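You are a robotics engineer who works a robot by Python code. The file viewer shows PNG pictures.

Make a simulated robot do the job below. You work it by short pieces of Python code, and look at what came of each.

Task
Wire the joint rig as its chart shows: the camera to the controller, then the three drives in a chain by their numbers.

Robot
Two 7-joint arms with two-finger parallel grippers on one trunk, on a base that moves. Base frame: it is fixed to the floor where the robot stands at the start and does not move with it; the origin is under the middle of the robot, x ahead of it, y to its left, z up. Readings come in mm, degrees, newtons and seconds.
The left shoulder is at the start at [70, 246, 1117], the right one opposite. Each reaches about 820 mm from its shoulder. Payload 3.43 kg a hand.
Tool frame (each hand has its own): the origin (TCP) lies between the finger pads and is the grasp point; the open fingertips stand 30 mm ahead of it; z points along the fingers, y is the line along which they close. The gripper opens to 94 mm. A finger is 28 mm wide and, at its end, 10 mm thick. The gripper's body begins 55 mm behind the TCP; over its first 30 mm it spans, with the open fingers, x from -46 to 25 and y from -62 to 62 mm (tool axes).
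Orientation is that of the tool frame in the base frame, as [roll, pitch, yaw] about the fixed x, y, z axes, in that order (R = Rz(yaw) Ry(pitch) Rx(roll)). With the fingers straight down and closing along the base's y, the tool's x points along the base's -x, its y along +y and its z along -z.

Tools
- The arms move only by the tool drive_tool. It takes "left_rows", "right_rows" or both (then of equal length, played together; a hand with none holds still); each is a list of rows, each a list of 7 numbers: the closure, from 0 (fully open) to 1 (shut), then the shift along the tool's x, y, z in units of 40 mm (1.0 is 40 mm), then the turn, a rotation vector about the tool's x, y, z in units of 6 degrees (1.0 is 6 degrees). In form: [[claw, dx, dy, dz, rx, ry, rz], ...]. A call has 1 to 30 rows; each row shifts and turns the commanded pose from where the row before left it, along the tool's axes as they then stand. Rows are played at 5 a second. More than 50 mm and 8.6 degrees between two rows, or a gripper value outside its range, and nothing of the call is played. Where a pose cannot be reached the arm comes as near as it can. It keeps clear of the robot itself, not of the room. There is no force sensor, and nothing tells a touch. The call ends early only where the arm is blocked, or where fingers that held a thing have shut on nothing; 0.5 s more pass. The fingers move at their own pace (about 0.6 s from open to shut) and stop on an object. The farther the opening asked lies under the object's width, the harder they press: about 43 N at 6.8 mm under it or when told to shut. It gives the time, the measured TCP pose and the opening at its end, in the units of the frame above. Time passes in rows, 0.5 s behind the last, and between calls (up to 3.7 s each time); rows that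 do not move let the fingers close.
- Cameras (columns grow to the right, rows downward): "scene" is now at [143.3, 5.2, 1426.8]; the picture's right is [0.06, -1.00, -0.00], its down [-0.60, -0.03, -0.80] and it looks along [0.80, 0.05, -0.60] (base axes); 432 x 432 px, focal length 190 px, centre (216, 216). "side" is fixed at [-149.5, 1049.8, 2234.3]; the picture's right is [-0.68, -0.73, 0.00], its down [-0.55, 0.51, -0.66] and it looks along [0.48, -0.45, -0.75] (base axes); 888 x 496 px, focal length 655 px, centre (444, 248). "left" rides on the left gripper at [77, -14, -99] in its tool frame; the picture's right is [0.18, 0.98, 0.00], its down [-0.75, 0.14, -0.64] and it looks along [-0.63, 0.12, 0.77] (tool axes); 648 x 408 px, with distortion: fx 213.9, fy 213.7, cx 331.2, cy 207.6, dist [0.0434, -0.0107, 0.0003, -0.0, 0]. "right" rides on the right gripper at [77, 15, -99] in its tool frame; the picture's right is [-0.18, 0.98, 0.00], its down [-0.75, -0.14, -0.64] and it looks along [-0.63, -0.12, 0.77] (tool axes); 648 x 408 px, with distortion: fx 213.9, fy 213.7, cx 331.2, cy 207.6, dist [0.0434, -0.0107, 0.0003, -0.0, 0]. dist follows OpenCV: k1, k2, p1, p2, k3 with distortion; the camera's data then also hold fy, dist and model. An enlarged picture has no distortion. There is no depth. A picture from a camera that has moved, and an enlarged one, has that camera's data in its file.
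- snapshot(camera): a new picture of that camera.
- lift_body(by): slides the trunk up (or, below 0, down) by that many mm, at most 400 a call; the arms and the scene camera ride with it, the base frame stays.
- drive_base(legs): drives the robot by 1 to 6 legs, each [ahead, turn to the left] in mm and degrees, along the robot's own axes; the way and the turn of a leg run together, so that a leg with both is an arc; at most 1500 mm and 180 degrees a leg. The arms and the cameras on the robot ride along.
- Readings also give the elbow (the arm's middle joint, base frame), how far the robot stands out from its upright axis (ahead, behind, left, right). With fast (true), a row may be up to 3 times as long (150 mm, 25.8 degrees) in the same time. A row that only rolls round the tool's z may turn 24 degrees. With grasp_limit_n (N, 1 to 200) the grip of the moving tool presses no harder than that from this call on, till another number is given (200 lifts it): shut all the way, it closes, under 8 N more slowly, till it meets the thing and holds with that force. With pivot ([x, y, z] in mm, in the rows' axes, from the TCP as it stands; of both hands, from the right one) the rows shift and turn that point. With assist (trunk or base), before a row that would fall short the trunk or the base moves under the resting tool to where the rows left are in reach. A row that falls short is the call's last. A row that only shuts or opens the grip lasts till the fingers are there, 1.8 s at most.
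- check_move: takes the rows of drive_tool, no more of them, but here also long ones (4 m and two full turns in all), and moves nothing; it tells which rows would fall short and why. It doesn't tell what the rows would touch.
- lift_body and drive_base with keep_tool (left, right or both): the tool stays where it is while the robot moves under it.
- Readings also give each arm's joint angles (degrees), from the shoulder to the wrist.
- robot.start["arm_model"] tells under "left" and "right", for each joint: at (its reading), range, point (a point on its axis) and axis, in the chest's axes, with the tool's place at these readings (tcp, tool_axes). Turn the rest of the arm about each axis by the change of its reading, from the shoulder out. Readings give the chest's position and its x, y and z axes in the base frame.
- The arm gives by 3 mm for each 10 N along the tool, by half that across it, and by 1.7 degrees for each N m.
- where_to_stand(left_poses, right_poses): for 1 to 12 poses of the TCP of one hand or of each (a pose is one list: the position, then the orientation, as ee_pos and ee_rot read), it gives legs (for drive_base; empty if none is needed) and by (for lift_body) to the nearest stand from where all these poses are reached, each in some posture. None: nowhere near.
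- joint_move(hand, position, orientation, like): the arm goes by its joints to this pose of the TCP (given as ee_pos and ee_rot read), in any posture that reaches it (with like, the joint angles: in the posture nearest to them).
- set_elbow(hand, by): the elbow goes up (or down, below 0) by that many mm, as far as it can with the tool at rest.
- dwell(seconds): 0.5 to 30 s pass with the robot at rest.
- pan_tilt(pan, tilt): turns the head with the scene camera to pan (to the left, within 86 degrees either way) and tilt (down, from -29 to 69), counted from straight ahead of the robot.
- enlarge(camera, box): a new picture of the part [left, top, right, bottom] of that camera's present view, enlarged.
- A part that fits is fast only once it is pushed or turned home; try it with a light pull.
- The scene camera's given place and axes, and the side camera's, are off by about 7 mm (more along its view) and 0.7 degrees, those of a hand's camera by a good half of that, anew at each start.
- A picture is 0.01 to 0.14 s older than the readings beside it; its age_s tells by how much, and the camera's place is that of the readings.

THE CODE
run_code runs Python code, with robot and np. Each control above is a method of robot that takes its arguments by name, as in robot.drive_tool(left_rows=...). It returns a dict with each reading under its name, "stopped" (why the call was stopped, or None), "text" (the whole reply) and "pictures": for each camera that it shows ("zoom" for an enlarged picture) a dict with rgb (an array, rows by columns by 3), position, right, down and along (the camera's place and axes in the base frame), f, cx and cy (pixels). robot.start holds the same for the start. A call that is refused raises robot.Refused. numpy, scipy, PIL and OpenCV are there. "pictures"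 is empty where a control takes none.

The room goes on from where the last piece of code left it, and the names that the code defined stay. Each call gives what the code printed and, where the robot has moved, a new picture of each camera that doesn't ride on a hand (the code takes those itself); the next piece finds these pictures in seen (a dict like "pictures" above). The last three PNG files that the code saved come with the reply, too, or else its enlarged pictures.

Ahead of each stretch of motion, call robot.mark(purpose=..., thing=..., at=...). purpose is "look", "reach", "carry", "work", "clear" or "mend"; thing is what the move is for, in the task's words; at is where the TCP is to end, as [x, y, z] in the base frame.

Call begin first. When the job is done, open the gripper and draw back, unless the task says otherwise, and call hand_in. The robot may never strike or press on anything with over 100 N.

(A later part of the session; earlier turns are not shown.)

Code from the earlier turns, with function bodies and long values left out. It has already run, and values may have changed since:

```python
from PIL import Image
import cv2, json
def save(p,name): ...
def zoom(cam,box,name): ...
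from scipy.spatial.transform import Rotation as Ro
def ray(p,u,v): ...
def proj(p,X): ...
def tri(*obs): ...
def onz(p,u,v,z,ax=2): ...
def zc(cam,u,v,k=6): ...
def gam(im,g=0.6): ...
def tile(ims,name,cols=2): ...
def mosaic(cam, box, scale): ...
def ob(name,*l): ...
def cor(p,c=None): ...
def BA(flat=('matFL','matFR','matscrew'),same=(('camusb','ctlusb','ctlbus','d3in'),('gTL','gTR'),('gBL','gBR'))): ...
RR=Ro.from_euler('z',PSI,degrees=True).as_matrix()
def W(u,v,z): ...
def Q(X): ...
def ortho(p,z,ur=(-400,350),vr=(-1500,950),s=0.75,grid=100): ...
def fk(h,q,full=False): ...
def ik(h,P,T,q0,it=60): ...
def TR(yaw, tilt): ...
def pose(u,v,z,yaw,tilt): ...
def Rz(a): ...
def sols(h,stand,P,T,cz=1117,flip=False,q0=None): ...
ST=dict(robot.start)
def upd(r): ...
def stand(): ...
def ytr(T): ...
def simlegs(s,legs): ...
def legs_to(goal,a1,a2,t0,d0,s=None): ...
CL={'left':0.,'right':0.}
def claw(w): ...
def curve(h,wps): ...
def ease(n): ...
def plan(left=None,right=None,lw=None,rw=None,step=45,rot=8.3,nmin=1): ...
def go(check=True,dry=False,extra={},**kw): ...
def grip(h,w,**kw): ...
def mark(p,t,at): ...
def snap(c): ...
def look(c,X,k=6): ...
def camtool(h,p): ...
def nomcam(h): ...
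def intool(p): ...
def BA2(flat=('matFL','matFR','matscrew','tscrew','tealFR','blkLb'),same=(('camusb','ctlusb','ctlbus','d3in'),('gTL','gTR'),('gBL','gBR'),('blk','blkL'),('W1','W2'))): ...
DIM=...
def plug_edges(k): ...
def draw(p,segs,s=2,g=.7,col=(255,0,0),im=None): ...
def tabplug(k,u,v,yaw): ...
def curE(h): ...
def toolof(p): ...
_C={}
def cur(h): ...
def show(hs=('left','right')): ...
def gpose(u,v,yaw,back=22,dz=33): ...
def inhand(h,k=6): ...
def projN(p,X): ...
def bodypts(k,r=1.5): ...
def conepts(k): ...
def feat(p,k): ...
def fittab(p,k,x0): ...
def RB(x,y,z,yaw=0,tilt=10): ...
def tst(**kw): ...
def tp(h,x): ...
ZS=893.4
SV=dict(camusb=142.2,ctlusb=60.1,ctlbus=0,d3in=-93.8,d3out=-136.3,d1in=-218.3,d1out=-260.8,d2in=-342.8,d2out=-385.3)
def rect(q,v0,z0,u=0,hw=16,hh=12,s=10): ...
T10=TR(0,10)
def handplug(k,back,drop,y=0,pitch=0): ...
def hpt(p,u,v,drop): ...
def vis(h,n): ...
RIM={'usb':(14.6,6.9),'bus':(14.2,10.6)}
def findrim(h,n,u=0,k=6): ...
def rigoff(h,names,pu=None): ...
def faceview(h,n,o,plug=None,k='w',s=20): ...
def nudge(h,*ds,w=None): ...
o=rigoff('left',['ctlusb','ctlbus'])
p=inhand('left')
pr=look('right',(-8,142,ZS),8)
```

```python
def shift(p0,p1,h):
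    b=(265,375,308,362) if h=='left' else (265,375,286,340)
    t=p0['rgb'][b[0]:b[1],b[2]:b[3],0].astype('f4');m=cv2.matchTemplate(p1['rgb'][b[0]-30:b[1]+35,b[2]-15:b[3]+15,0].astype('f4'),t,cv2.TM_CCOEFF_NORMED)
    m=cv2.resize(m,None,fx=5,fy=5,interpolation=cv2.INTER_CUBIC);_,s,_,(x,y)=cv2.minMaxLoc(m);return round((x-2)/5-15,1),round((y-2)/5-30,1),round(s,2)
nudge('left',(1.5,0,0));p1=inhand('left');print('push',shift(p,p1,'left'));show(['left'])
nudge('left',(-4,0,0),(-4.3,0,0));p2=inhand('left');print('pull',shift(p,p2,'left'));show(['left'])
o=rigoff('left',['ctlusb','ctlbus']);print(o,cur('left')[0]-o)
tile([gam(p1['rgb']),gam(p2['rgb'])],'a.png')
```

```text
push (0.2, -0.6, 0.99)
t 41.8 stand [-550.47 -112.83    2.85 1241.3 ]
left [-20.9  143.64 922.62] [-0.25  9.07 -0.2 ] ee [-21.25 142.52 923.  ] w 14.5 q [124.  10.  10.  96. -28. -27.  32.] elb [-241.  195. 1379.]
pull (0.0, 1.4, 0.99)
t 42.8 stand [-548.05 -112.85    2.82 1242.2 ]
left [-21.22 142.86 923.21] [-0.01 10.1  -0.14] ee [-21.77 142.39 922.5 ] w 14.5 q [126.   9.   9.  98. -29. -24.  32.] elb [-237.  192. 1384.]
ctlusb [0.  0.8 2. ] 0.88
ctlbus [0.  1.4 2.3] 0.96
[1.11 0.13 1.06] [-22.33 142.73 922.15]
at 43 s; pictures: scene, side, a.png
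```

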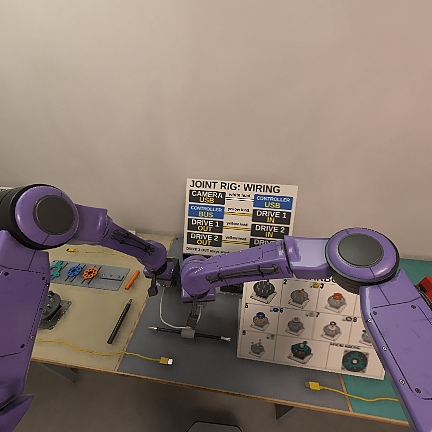

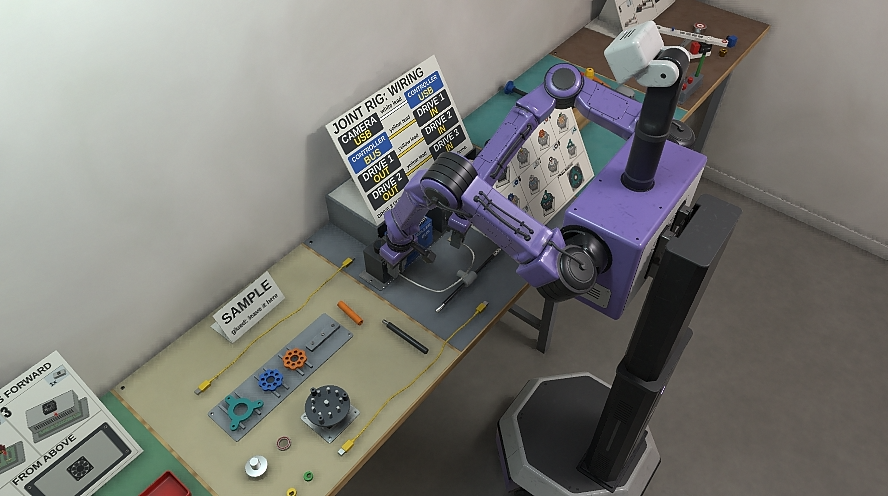

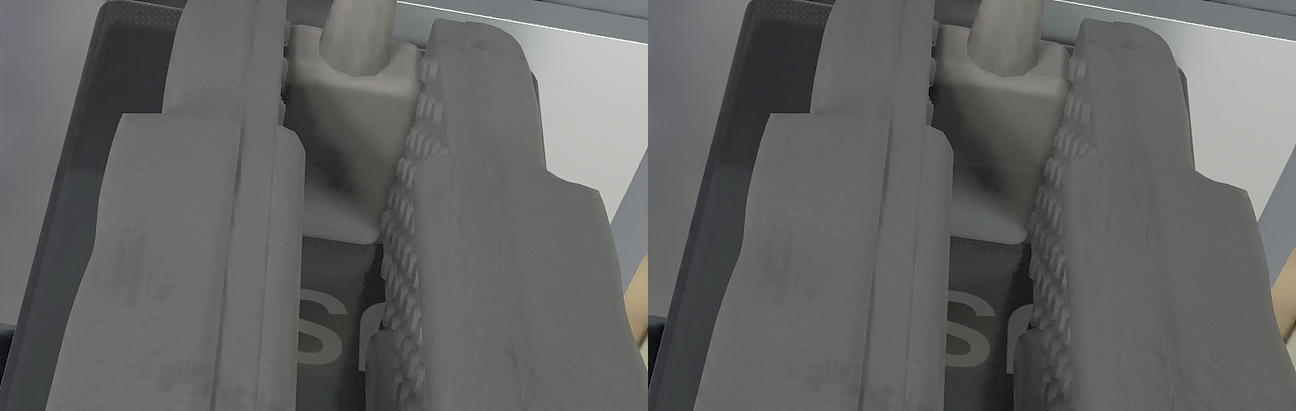

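```python
mark('clear','white lead',(-140,300,1010))
grip('left',32)
go(left=[((-30,145,965),T10),((-140,300,1010),TR(-25,10))])
mark('carry','white lead, plug for CONTROLLER USB',(-22,60,922))
go(right=[((-62,52,928),TR(2,10)),((-37,60.4,922.3),T10)],step=30);show()
o=rigoff('right',['ctlbus','d3in']);print(o,cur('right')[0]-o)
p=inhand('right');pl=look('left',(-8,142,ZS),8)
tile([faceview('right','ctlusb',o),gam(p['rgb']),gam(pl['rgb'])],'a.png',3)
```

```text
left width 31.9
["left joints allow a turn about the tool's z of: [180.0, -260.0]"]
["right joints allow a turn about the tool's z of: [80.0, -270.0]"]
t 47.4 stand [-547.81 -113.29    2.83 1240.8 ]
left [-139.75  300.77 1010.57] [-25.29  10.21   0.26] ee [-138.6   301.13 1008.4 ] w 31.9 q [163.  44. -14. 119. -43. -40.  -4.] elb [-413.  347. 1424.]
right [-37.69  61.01 922.84] [ 0.17  9.88 -0.2 ] ee [-39.21  60.87 921.6 ] w 15.0 q [ 91. -20.  59.  51. -58. -75.  95.] elb [-206. -222. 1232.]
ctlbus [0.  1.4 3.9] 0.94
d3in [0.  2.6 4.2] 0.93
[1.7  0.47 2.63] [-39.4   60.54 920.21]
at 47 s; pictures: scene, side, a.png
```

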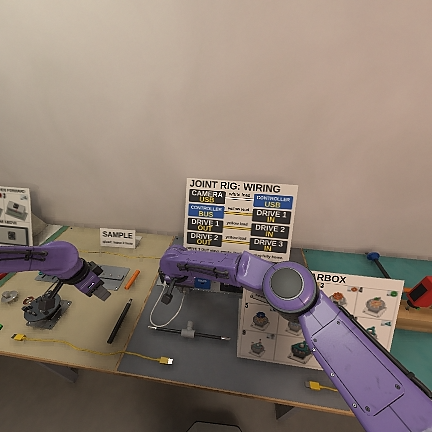

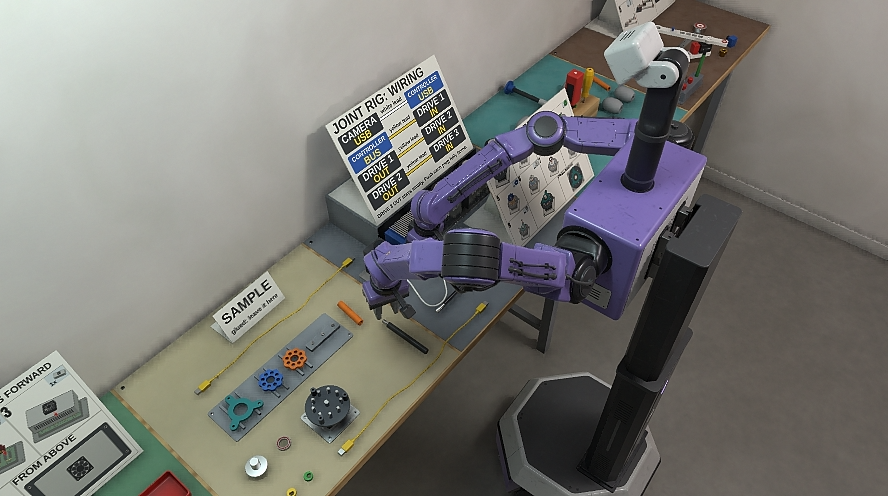

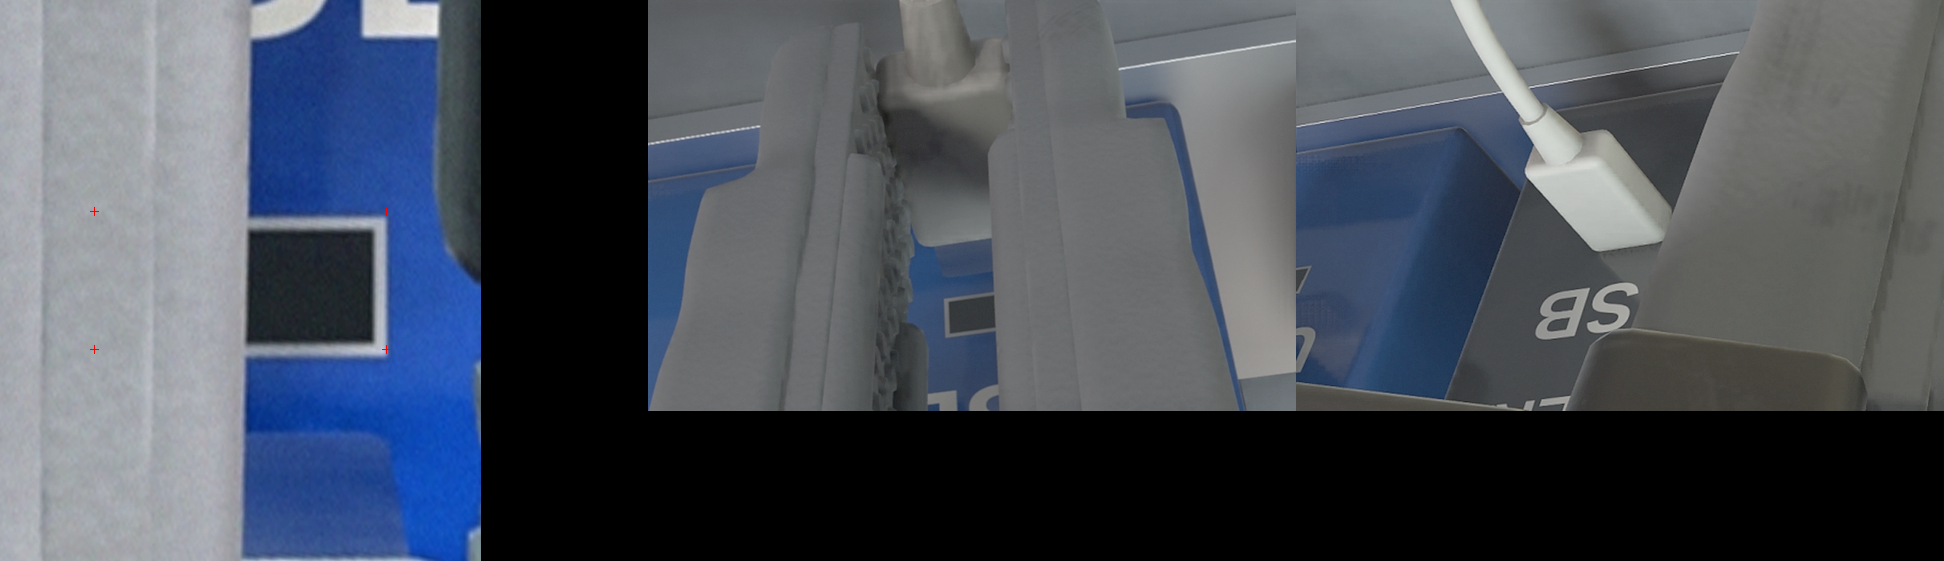

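```python
mark('work','white plug into CONTROLLER USB',(-22,60.4,922.5))
nudge('right',(2,-.1,2.1),(2.5,0,0),(2.5,0,0),(2.5,0,0));show(['right'])
o=rigoff('right',['ctlbus','d3in']);print(o,cur('right')[0]-o)
p=inhand('right')
tile([faceview('right','ctlusb',o),gam(p['rgb'])],'a.png',2)
```

```text
t 48.6 stand [-548.33 -113.42    2.84 1240.9 ]
right [-29.25  61.46 922.83] [ 0.16  9.91 -0.05] ee [-29.74  61.53 923.  ] w 15.0 q [ 90. -21.  60.  48. -57. -76.  92.] elb [-208. -217. 1226.]
ctlbus [0.  1.7 2.2] 0.95
d3in [0.  2.9 2.3] 0.92
[1.6  0.77 0.8 ] [-30.85  60.69 922.03]
at 49 s; pictures: scene, side, a.png
```

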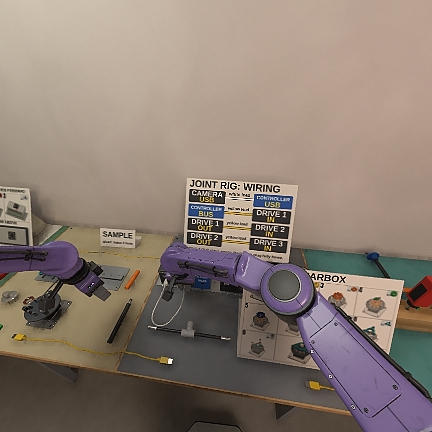

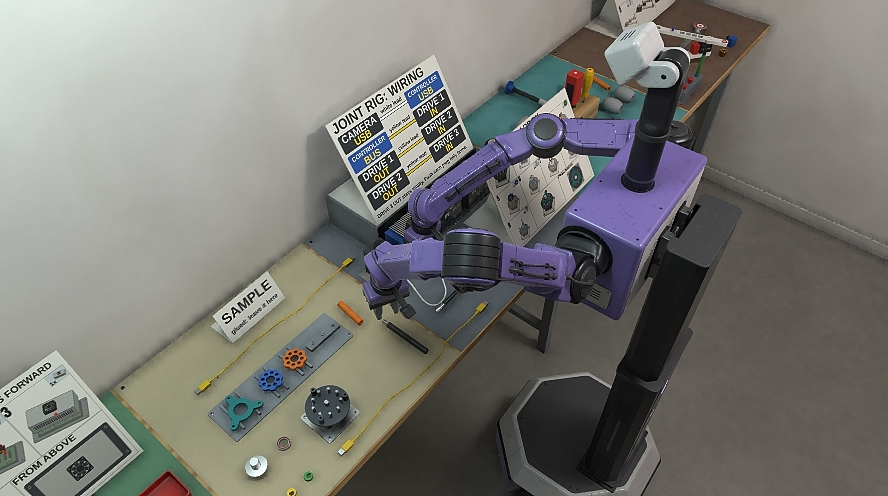

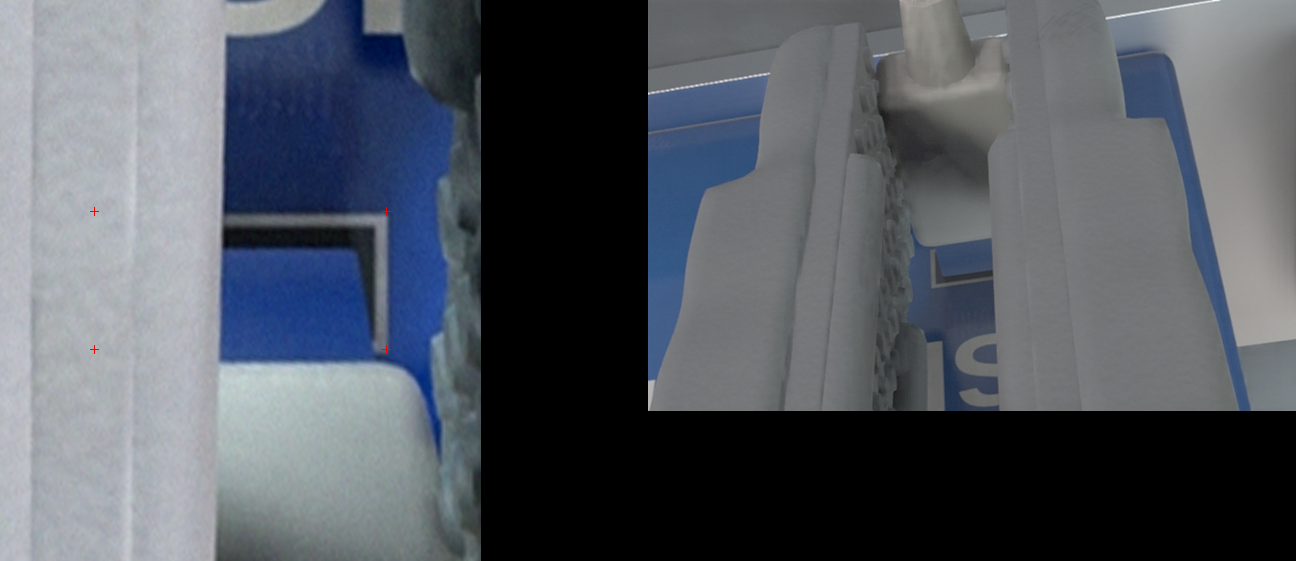

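```python
nudge('right',(2.5,0,.4),(4,0,0),(4,0,0),(3,0,0));show(['right'])
o=rigoff('right',['ctlbus','d3in']);print(o,cur('right')[0]-o)
p=inhand('right');f1=faceview('right','ctlusb',o)
if (cur('right')[0]-o)[0]>-24.3:
    nudge('right',(-4,0,0),(-3.8,0,0));p2=inhand('right');print('pull',shift(p,p2,'right'));show(['right'])
tile([f1,gam(p['rgb']),gam(p2['rgb'])],'a.png',3)
```

```text
t 49.8 stand [-549.41 -113.18    2.85 1240.2 ]
right [-19.67  61.83 924.99] [ 0.2   9.24 -0.16] ee [-22.25  60.93 923.6 ] w 15.0 q [ 88. -22.  60.  42. -56. -78.  89.] elb [-216. -212. 1215.]
ctlbus [0.  2.8 5.2] 0.91
d3in [0.  4.8 5.4] 0.88
[2.46 1.24 2.86] [-22.14  60.59 922.13]
pull (0.6, 1.6, 0.99)
t 50.5 stand [-547.33 -113.45    2.83 1240.1 ]
right [-20.87  60.22 924.44] [ 0.02 10.11  0.05] ee [-22.67  60.79 923.3 ] w 15.0 q [ 90. -21.  59.  46. -56. -76.  91.] elb [-211. -216. 1222.]
at 51 s; pictures: scene, side, a.png
```

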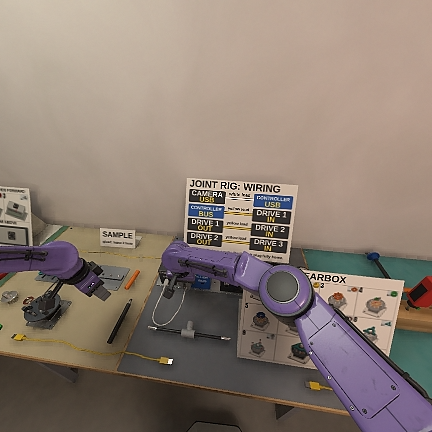

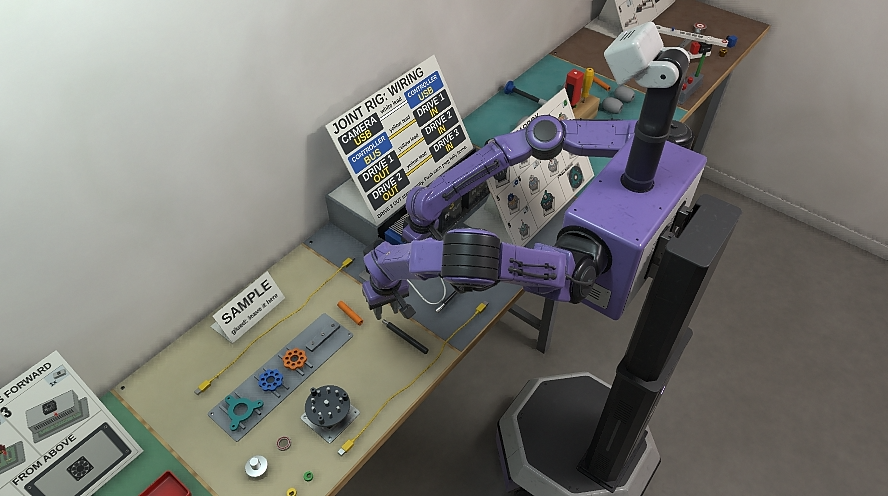

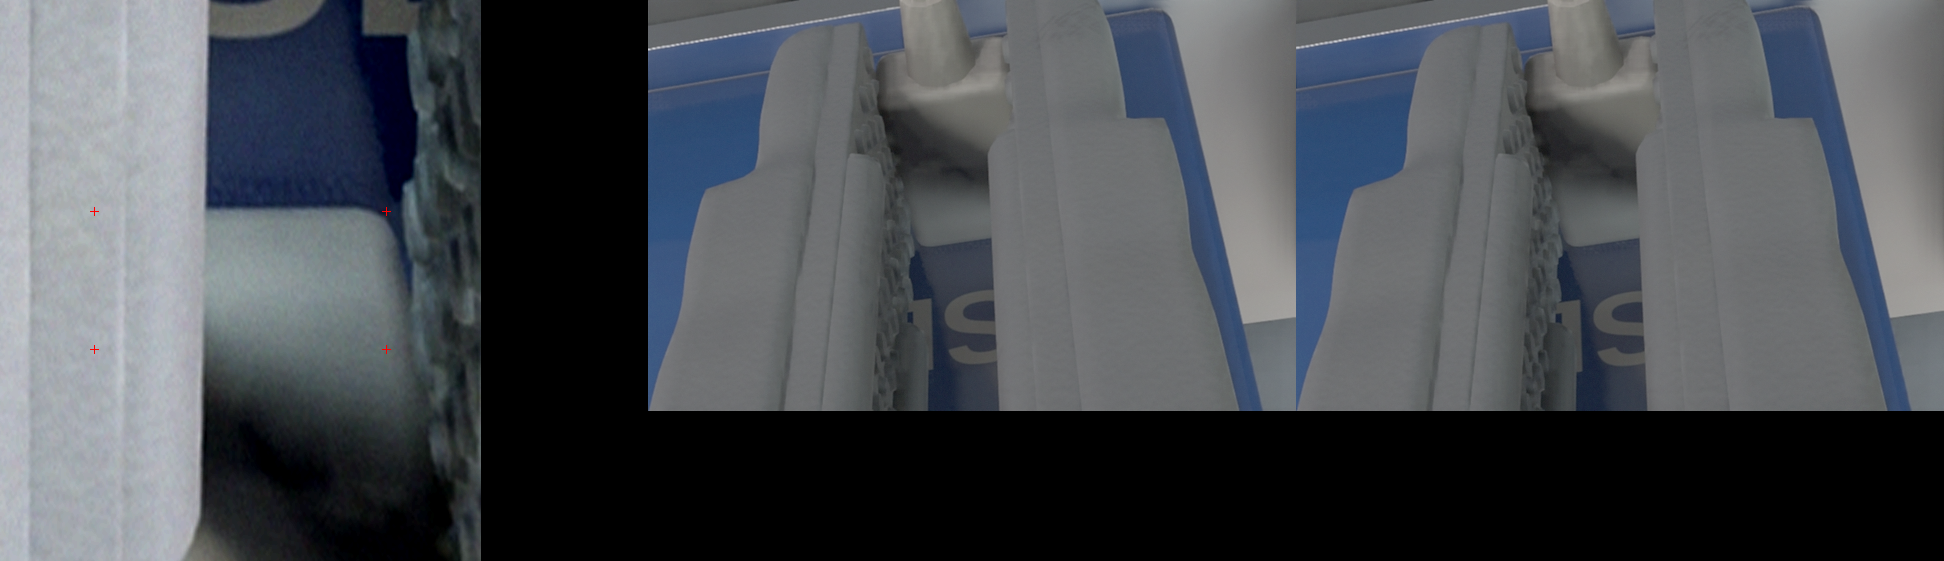

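```python
mark('clear','white lead',(-60,50,990))
grip('right',32)
mark('reach','first yellow lead',(-251,-372,882))
go(right=[((-35,58,970),T10),((-200,-110,1020),TR(35,10)),((-262,-320,985),TR(78,10)),((-252,-368,935),TR(90,10))],rw=36);show(['right'])
pr=look('right',(-251,-360,855),5);x=fittab(pr,'y',[-251,-350,90]);print(x)
pd=look('side',(-30,100,ZS),8)
tile([draw(cor(pr),tabplug('y',*x),s=1.5),gam(pd['rgb'],.8)],'a.png')
```

```text
right width 31.8
18 rows CHECK: right hand would fall short: row 12, 13, 14, 15, 16, 17 (row 12: joint 4 at its end (1 is at the shoulder); short by 28.0 mm and 5.0 degrees; the last pose is in reach with the trunk moved by -250.0 mm; with assist the robot looks for a place from which the rows are in reach)
t 51.3 stand [-547.76 -113.7     2.83 1240.  ]
right [-20.37  59.85 923.73] [0.1  9.79 0.01] ee [-22.4   60.55 921.7 ] w 31.8 q [ 89. -21.  59.  45. -56. -76.  90.] elb [-211. -213. 1223.]
[-251. -350.   90.]
at 51 s; pictures: scene, side, a.png
```

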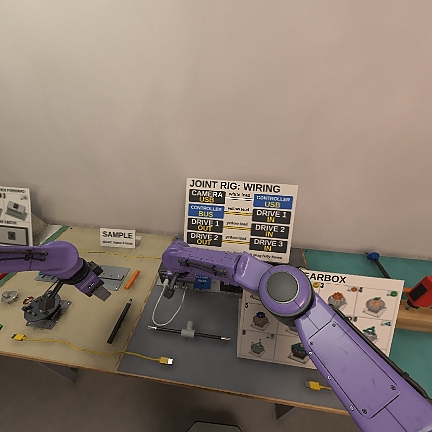

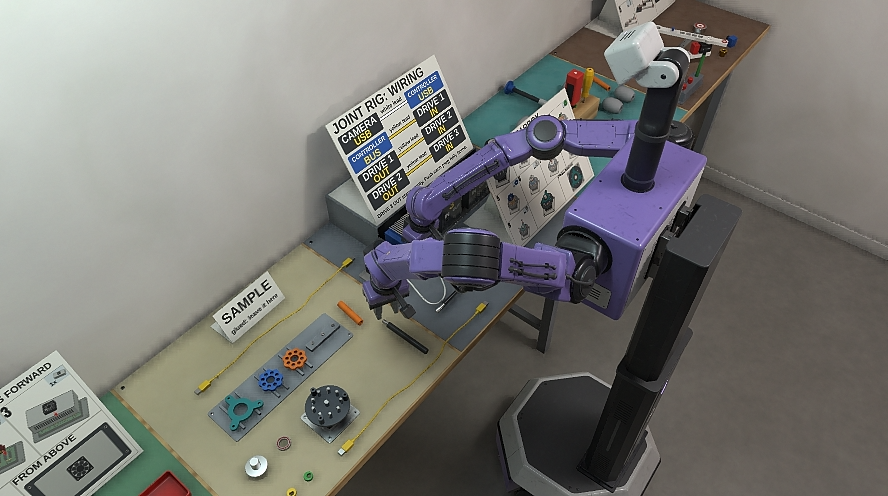

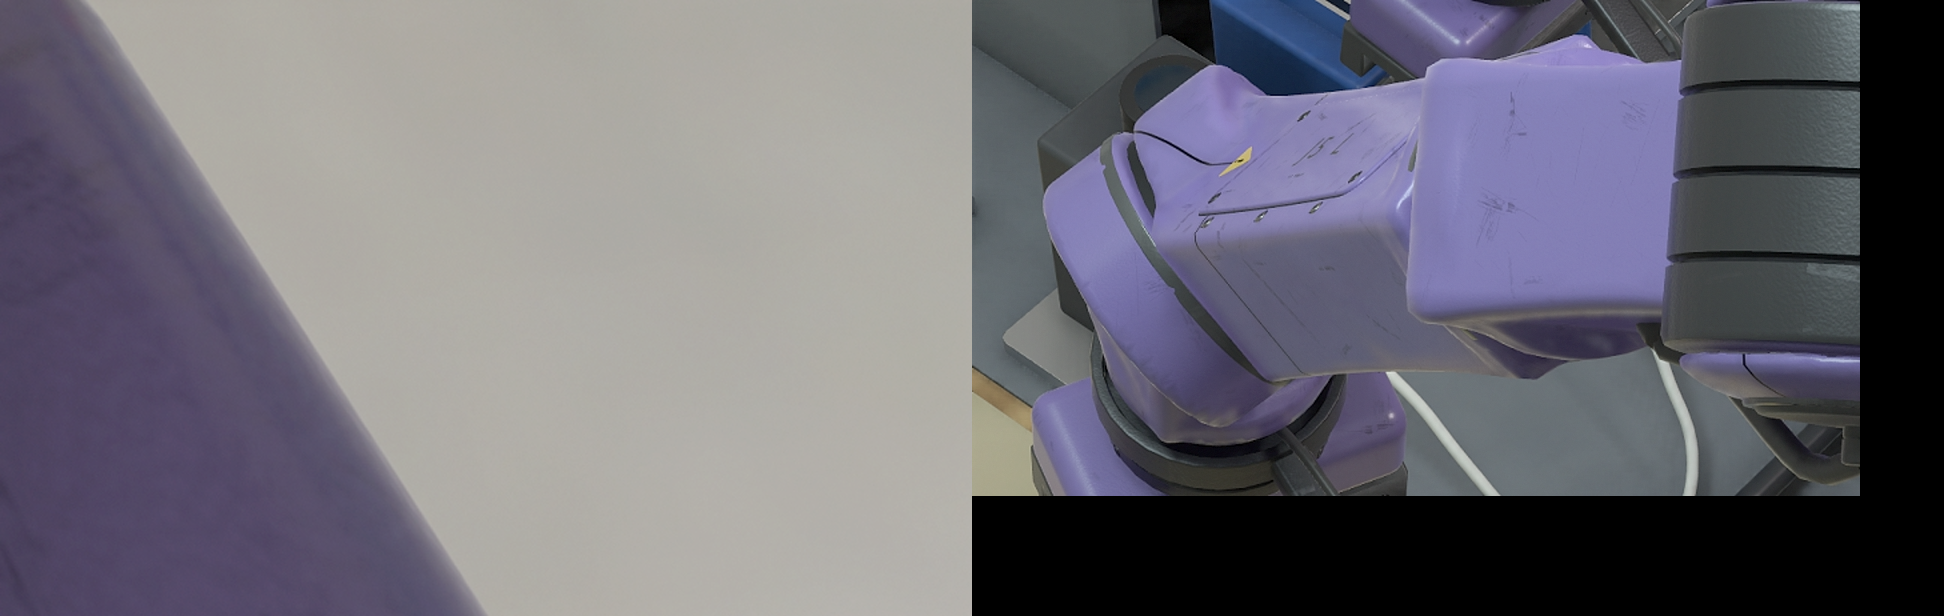

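```python
if go(right=[((-35,58,968),T10),((-170,-60,975),TR(35,10)),((-238,-230,940),TR(75,10)),((-247,-372,922),TR(90,10))],rw=36):
    show(['right'])
    pr=look('right',(-251,-360,855),5);x=fittab(pr,'y',[-251,-350,90]);print(x)
    pd=look('scene',(-30,100,ZS),5)
    tile([draw(cor(pr),tabplug('y',*x),s=1.5),gam(pd['rgb'],.8)],'a.png')
```

```text
20 rows CHECK: right hand would fall short: row 16, 17 (row 16: joint 4 at its end (1 is at the shoulder); short by 7.0 mm and 1.0 degrees; another posture of the arm reaches the last pose; with assist the robot looks for a place from which the rows are in reach)
at 51 s; pictures: scene, side
```

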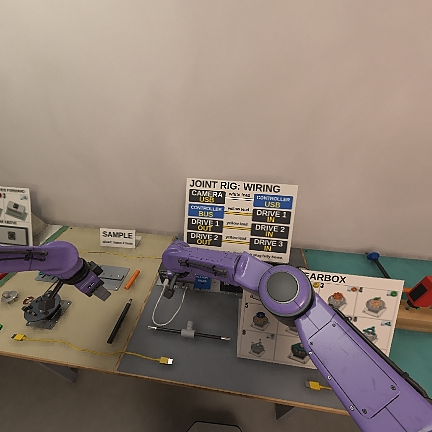

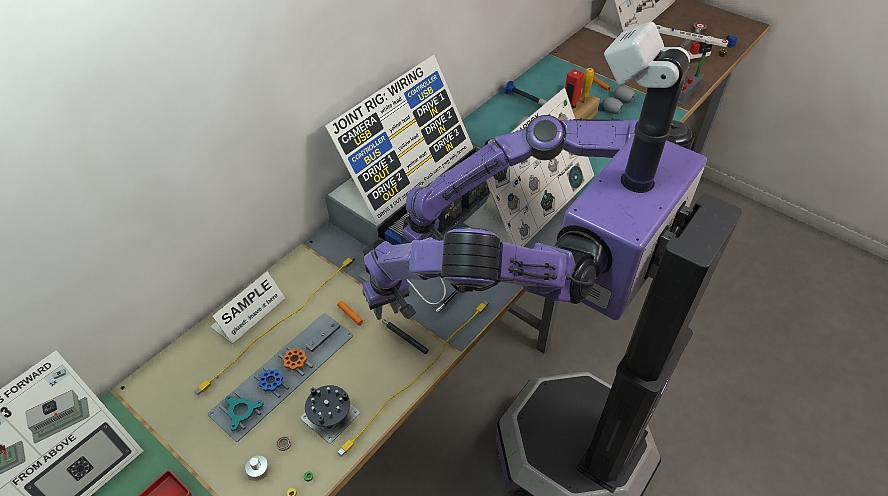

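```python
go(right=[((-35,58,968),T10),((-140,-50,975),TR(35,10))],rw=36)
upd(robot.drive_base(legs=[[-32,0]]))
if go(right=[((-243,-230,945),TR(75,10)),((-250,-372,925),TR(90,10))]):
    show(['right'])
    pr=look('right',(-251,-360,855),5);x=fittab(pr,'y',[-251,-350,90]);print(x)
    pd=look('scene',(-30,100,ZS),5)
    tile([draw(cor(pr),tabplug('y',*x),s=1.5),gam(pd['rgb'],.8)],'a.png')
```

```text
["right joints allow a turn about the tool's z of: [120.0, -260.0]"]
["right joints allow a turn about the tool's z of: [190.0, -150.0]"]
t 57.9 stand [-579.26 -115.35    2.81 1240.3 ]
right [-246.35 -371.92  924.36] [89.96  9.97  0.25] ee [-247.66 -373.27  921.4 ] w 35.9 q [114.  89.  38. 137. -84. -74. -17.] elb [-450. -648. 1230.]
[-247.62 -347.09   89.36]
at 58 s; pictures: scene, side, a.png
```

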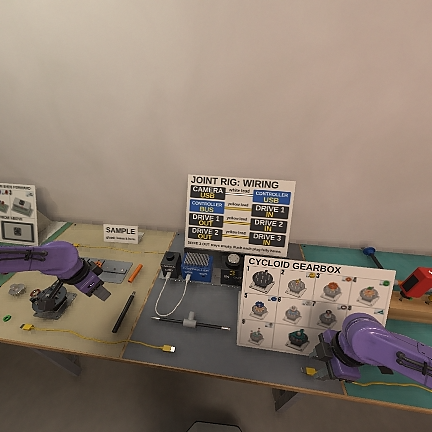

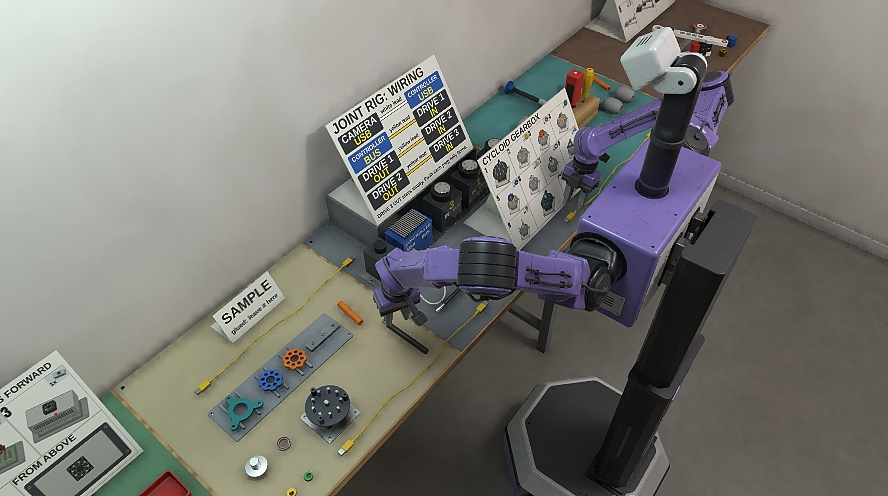

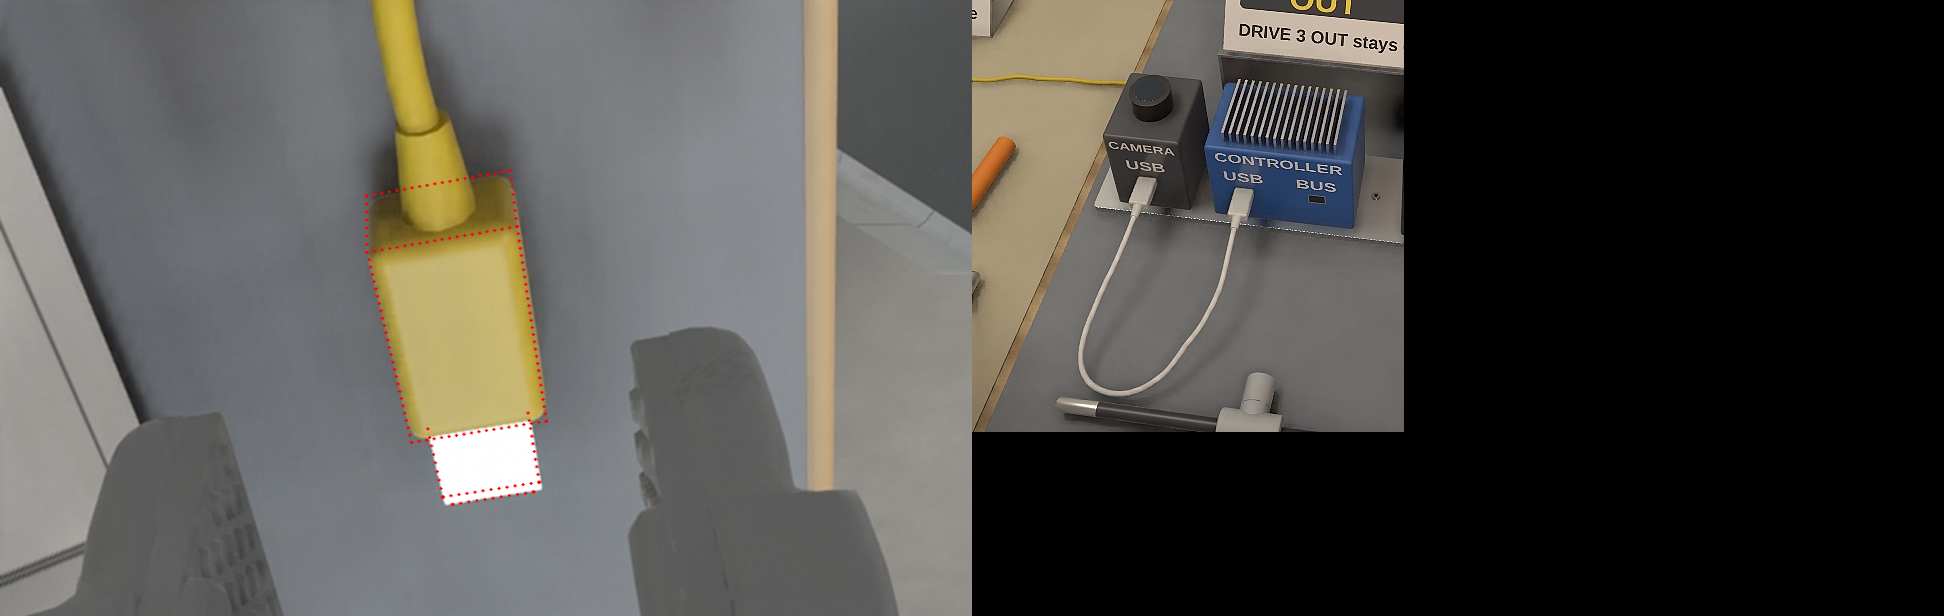

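```python
DIM['y'].update(Hb=12,Ht=8,Wt=11.6)
def cur(h):
    if _C.get(h,(None,))[0]!=ST['time']:
        P,T=toolof(dict(robot.snapshot(camera=h)['pictures'][h],cam=h));Pe,Te=curE(h)
        _C[h]=(ST['time'],(.3*P+.7*Pe,Ro.from_matrix([T,Te]).mean().as_matrix()))
    return _C[h][1]
_C.clear()
def anchor(p):
    if p['cam'] in('left','right'):
        P,T=cur(p['cam']);n=nomcam(p['cam']);p['position']=W(*(P+T@n['position']))
        for k in('right','down','along'): p[k]=RR@T@n[k]
    return p
_zc=zc
def zc(cam,u,v,k=6): return anchor(_zc(cam,u,v,k))
def snap(c): return anchor(dict(robot.snapshot(camera=c)['pictures'][c],cam=c))
pr=look('right',(-251,-360,855),5);x=fittab(pr,'y',x);print(x)
print(fittab(look('scene',(-251,-360,855),8),'y',x))
g=gpose(*x,dz=33.3)
go(right=[g],rw=30,step=20);show(['right'])
pr=look('right',(-251,-360,855),4);x2=fittab(pr,'y',x);print(x2,gpose(*x2)[0]-cur('right')[0])
if np.abs(gpose(*x2)[0]-cur('right')[0]).max()<1.6: grip('right',0)
hr0=inhand('right')
tile([draw(cor(pr),tabplug('y',*x2),s=1.5),draw(cor(intool(hr0)),handplug('y',22,27.3),s=1.5)],'a.png')
```

```text
[-248.76 -350.49   89.46]
[-251.78 -351.05   94.89]
["right joints allow a turn about the tool's z of: [180.0, -150.0]"]
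t 59.0 stand [-579.24 -115.25    2.8  1240.3 ]
right [-250.45 -371.15  881.98] [89.53  9.91 -0.18] ee [-250.86 -370.82  881.6 ] w 29.6 q [109.  83.  34. 134. -92. -64. -17.] elb [-424. -639. 1235.]
[-249.71 -351.07   89.  ] [ 0.36 -1.91  0.42]
at 59 s; pictures: scene, side, a.png
```

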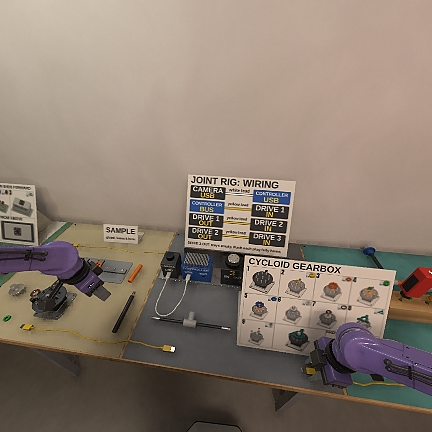

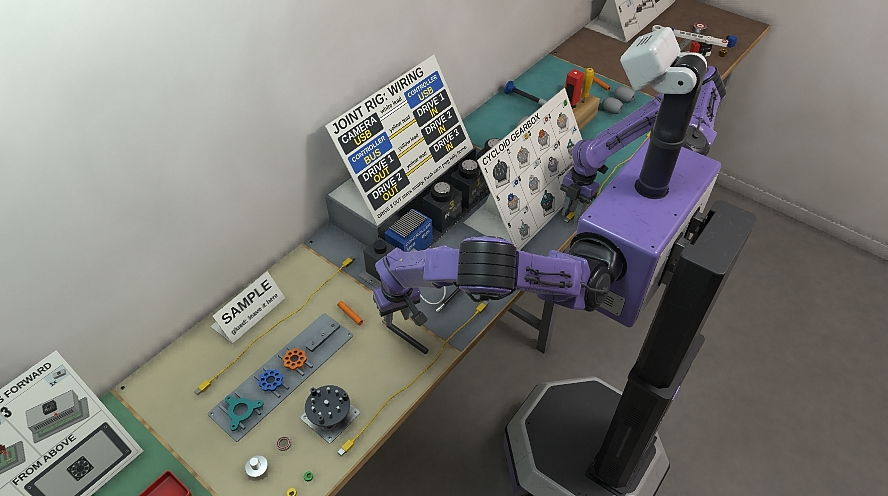

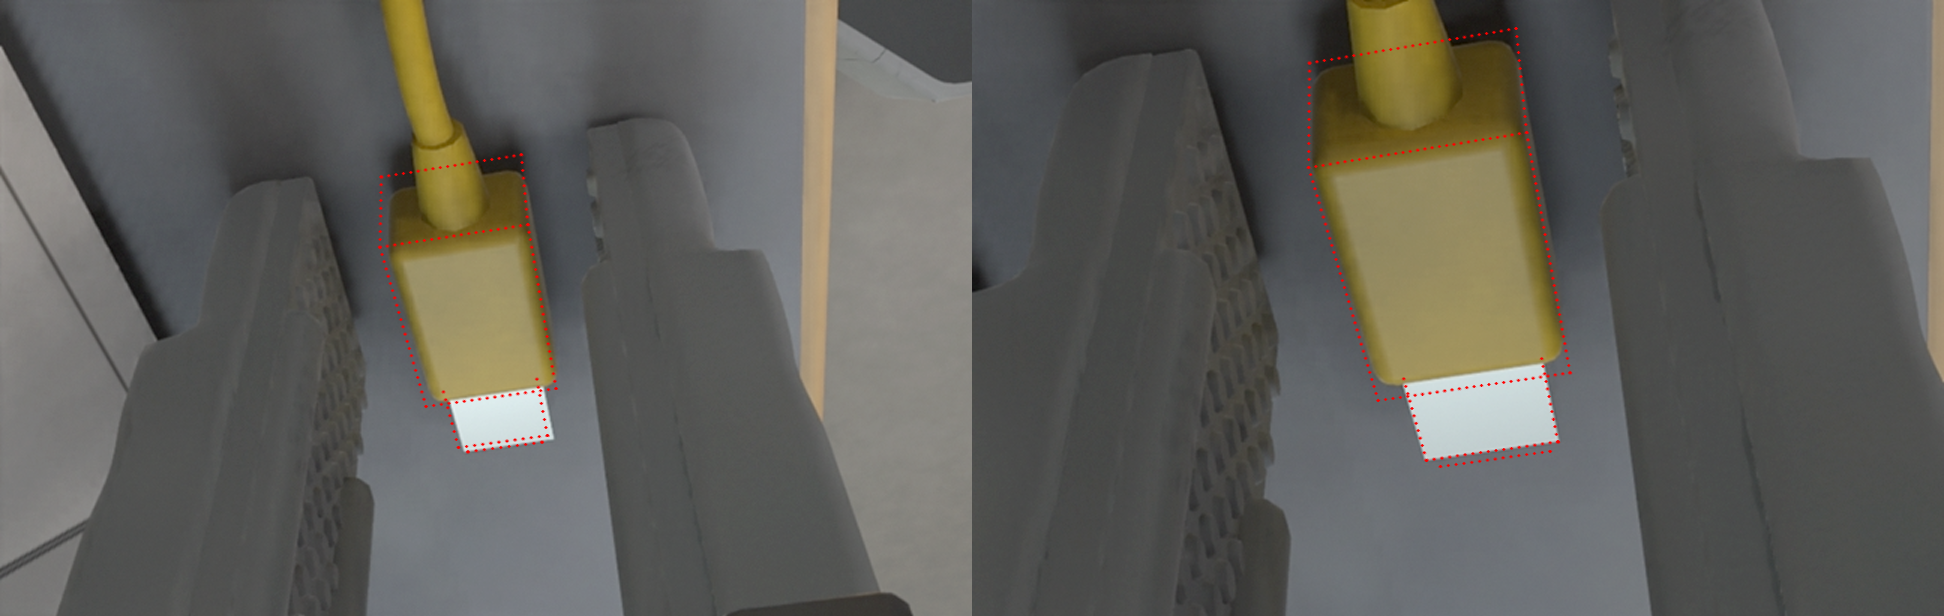

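```python
DIM['y'].update(Hb=11.5,Lb=25.5)
grip('right',0);hr0=inhand('right')
mark('carry','first yellow lead, plug for CONTROLLER BUS',(-22,0,921))
if go(right=[((-251,-345,915),TR(90,10)),((-255,-150,945),TR(88,10)),((-235,-15,975),TR(62,10)),((-120,5,975),TR(22,10)),((-52,.3,926),TR(1,10)),((-41,.3,921.3),T10)],step=36):
    show(['right'])
    o=rigoff('right',['d3in','d3out']);print(o,cur('right')[0]-o)
    p=inhand('right')
    tile([faceview('right','ctlbus',o),draw(cor(intool(p)),handplug('y',21.5,26.8,-.3),s=1.3)],'a.png',2)
```

```text
right width 14.7
["right joints allow a turn about the tool's z of: [90.0, -270.0]"]
t 65.6 stand [-578.71 -115.02    2.81 1241.  ]
right [-39.67  -0.02 923.37] [-0.02  9.98  0.1 ] ee [-40.03   0.25 922.9 ] w 14.7 q [ 96. -11.  54.  60. -56. -69.  90.] elb [-220. -263. 1252.]
d3in [0.  0.4 1.8] 0.94
d3out [0.  1.1 1.8] 0.96
[ 2.15 -1.28 -0.01] [-41.82   1.26 923.38]
at 66 s; pictures: scene, side, a.png
```

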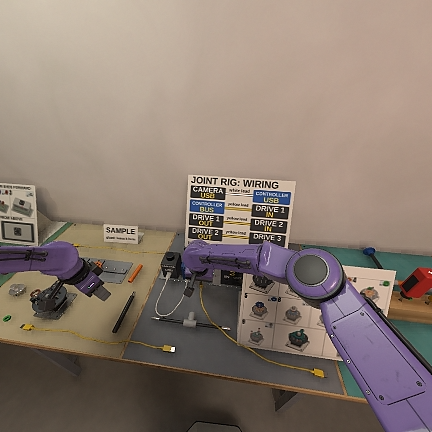

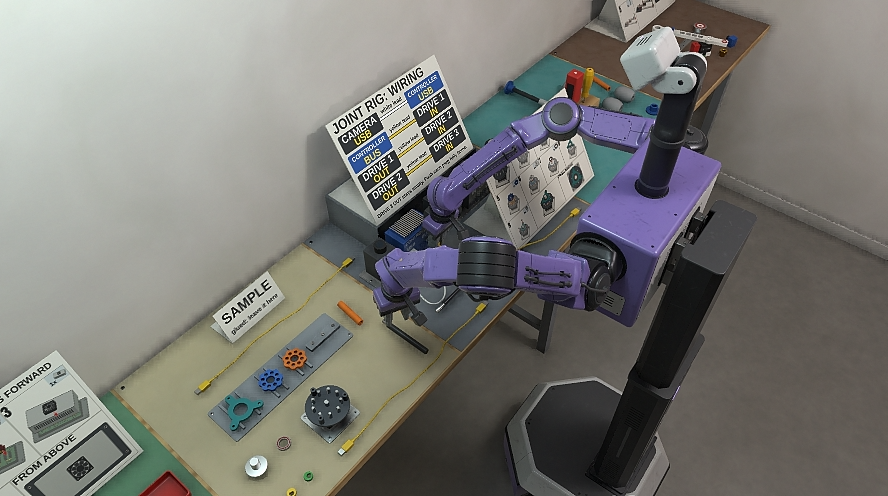

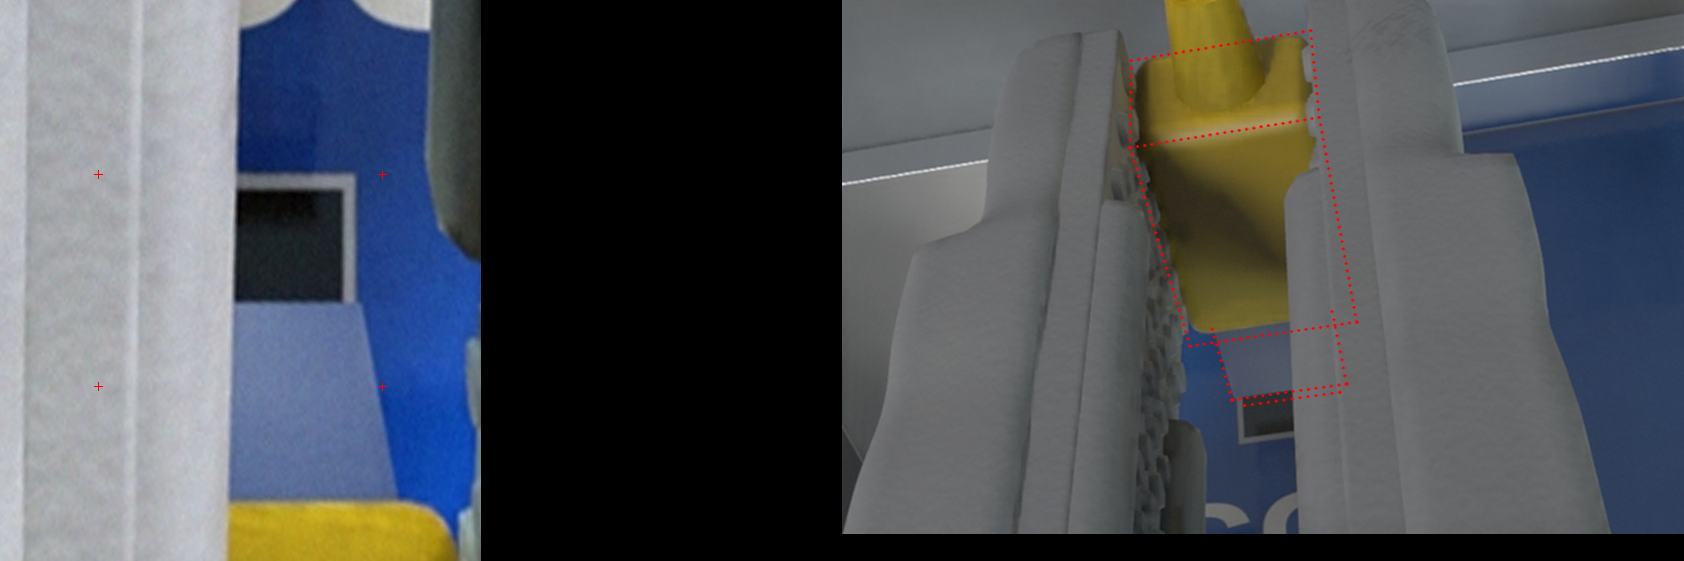

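```python
SV.update(d3out=-135.7,d1out=-260.2,d2out=-384.7)
def findcorner(h,n):
    p=inhand(h);im=rect(cor(p),SV[n],ZS,0);w,hh=RIM['usb' if 'usb' in n else 'bus'];sg=1 if h=='right' else -1
    xs=np.arange(35,84) if sg>0 else np.arange(-83,-34);ys=np.arange(-65,-41)
    X,Y=np.meshgrid(xs/10,ys/10)
    o=np.clip((w/2-abs(X))*10+.5,0,1)*np.clip((hh/2-abs(Y))*10+.5,0,1);i=np.clip((w/2-.7-abs(X))*10+.5,0,1)*np.clip((hh/2-.7-abs(Y))*10+.5,0,1)
    m=cv2.matchTemplate(im[...,0].astype('f4'),(o-i).astype('f4'),cv2.TM_CCOEFF_NORMED);x0,y0=160+xs[0],120+ys[0]
    _,sc,_,(x,y)=cv2.minMaxLoc(m[y0-45:y0+46,x0-45:x0+46])
    return np.array([0,SV[n]-(x-45)/10,ZS-(y-45)/10]),sc,Q(cor(p)['position'])-[0,-sg*w/2,hh/2],im
def rigoff(h,names,tgt=None):
    A=[];b=[]
    for n in list(names)+([tgt] if tgt else []):
        r=findrim(h,n) if n!=tgt else findcorner(h,n)
        if r is None or r[1]<.6: print(n,'not seen',None if r is None else round(r[1],2));continue
        X,sc,c,_=r;d=(X-c)/(X-c)[0];print(n,X-[0,SV[n],ZS],round(sc,2));k=3 if n==tgt else 1
        A+=[[-d[1]*k,k,0],[-d[2]*k,0,k]];b+=[k*(X[1]-SV[n]),k*(X[2]-ZS)]
    A+=[[.25,0,0],[0,.01,0],[0,0,.01]];b+=[0,0,0]
    o=np.linalg.lstsq(np.array(A),np.array(b),rcond=None)[0];print('off',o,'tcp',cur(h)[0]-o);return o
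o=rigoff('right',['d3in','d3out'],'ctlbus')
mark('work','yellow plug into CONTROLLER BUS',(-21,0,921))
nudge('right',(2,.8,-1.2),(2.5,0,0),(2.5,0,0),(2.5,0,0));show(['right'])
o=rigoff('right',['d3in','d3out'],'ctlbus')
Image.fromarray(faceview('right','ctlbus',o)).save('a.png')
```

```text
d3in [0.  0.4 1.8] 0.94
d3out [0.  0.5 1.8] 0.96
ctlbus [0.  0.4 1.7] 0.95
off [0.08 0.39 1.66] tcp [-39.74  -0.41 921.72]
t 66.8 stand [-577.86 -115.43    2.81 1241.8 ]
right [-30.65   0.05 922.21] [-0.08  9.76  0.12] ee [-31.01   0.56 921.8 ] w 14.7 q [ 94. -11.  56.  57. -56. -71.  88.] elb [-222. -267. 1245.]
d3in [0.  0.4 1.9] 0.94
d3out [0.  0.6 1.9] 0.96
ctlbus [0.  0.1 1.7] 0.94
off [0.46 0.03 1.34] tcp [-31.11   0.02 920.87]
at 67 s; pictures: scene, side, a.png
```

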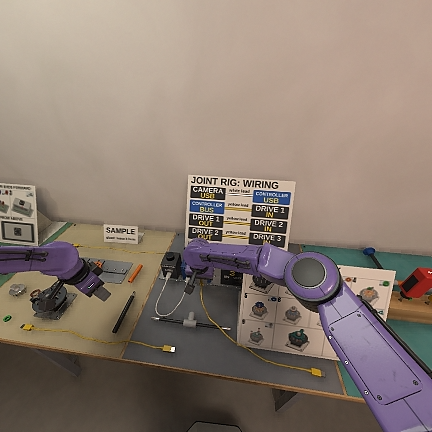

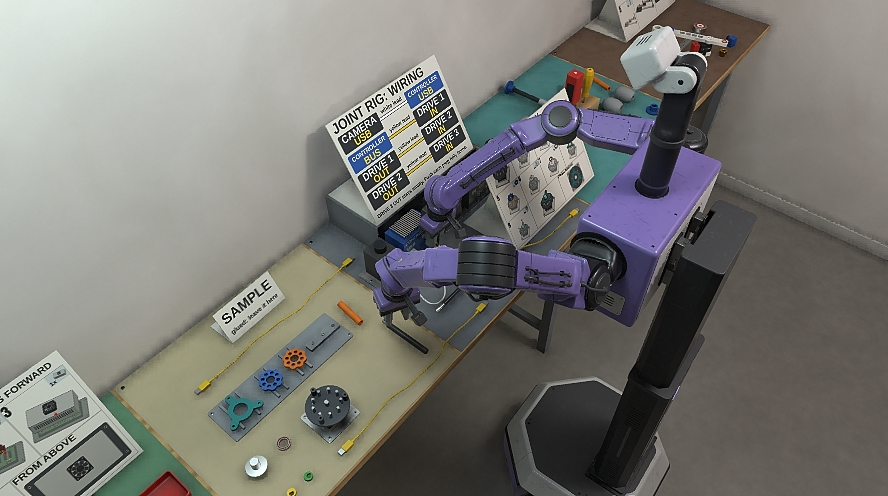

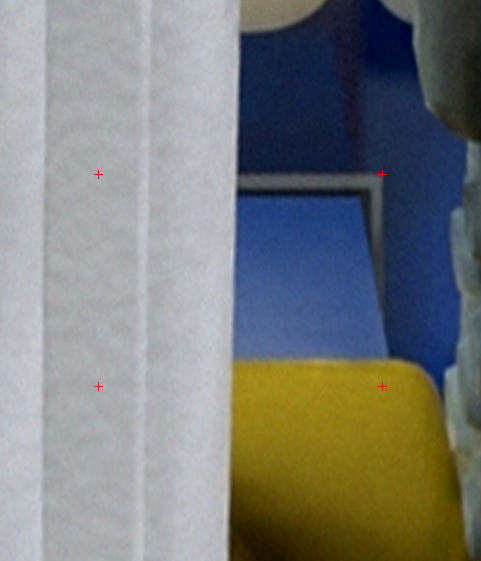

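```python
def home(h,n,refs,rem,dv=0,dz=0,lim=-22.5):
    t=rem+6;nudge(h,(2.5,dv,dz),((t-5.5)/2,0,0),((t-5.5)/2,0,0),(3,0,0));show([h])
    o=rigoff(h,refs);p=inhand(h);f1=faceview(h,n,o);p2=p
    if (cur(h)[0]-o)[0]>lim:
        nudge(h,(-4,0,0),(-3.8,0,0));p2=inhand(h);print('pull',shift(p,p2,h));show([h])
    else: print('NOT PULLED')
    tile([f1,gam(p['rgb']),gam(p2['rgb'])],'a.png',3);return p
ph=home('right','ctlbus',['d3in','d3out'],10,.2,-.25)
```

```text
t 68.0 stand [-580.53 -114.27    2.81 1242.  ]
right [-19.82   0.64 922.33] [ 0.07  9.   -0.03] ee [-19.94   1.1  921.6 ] w 14.7 q [ 92. -13.  57.  51. -55. -72.  85.] elb [-224. -256. 1234.]
d3in [0.  1.1 2.4] 0.94
d3out [0.  1.5 2.6] 0.95
off [0.57 0.67 1.94] tcp [-20.39  -0.03 920.39]
pull (1.0, 1.8, 0.99)
t 68.7 stand [-577.14 -113.82    2.82 1241.7 ]
right [-20.59   0.97 921.53] [0.06 9.93 0.21] ee [-20.37   0.96 921.2 ] w 14.7 q [ 93. -12.  56.  54. -56. -71.  86.] elb [-223. -259. 1240.]
at 69 s; pictures: scene, side, a.png
```

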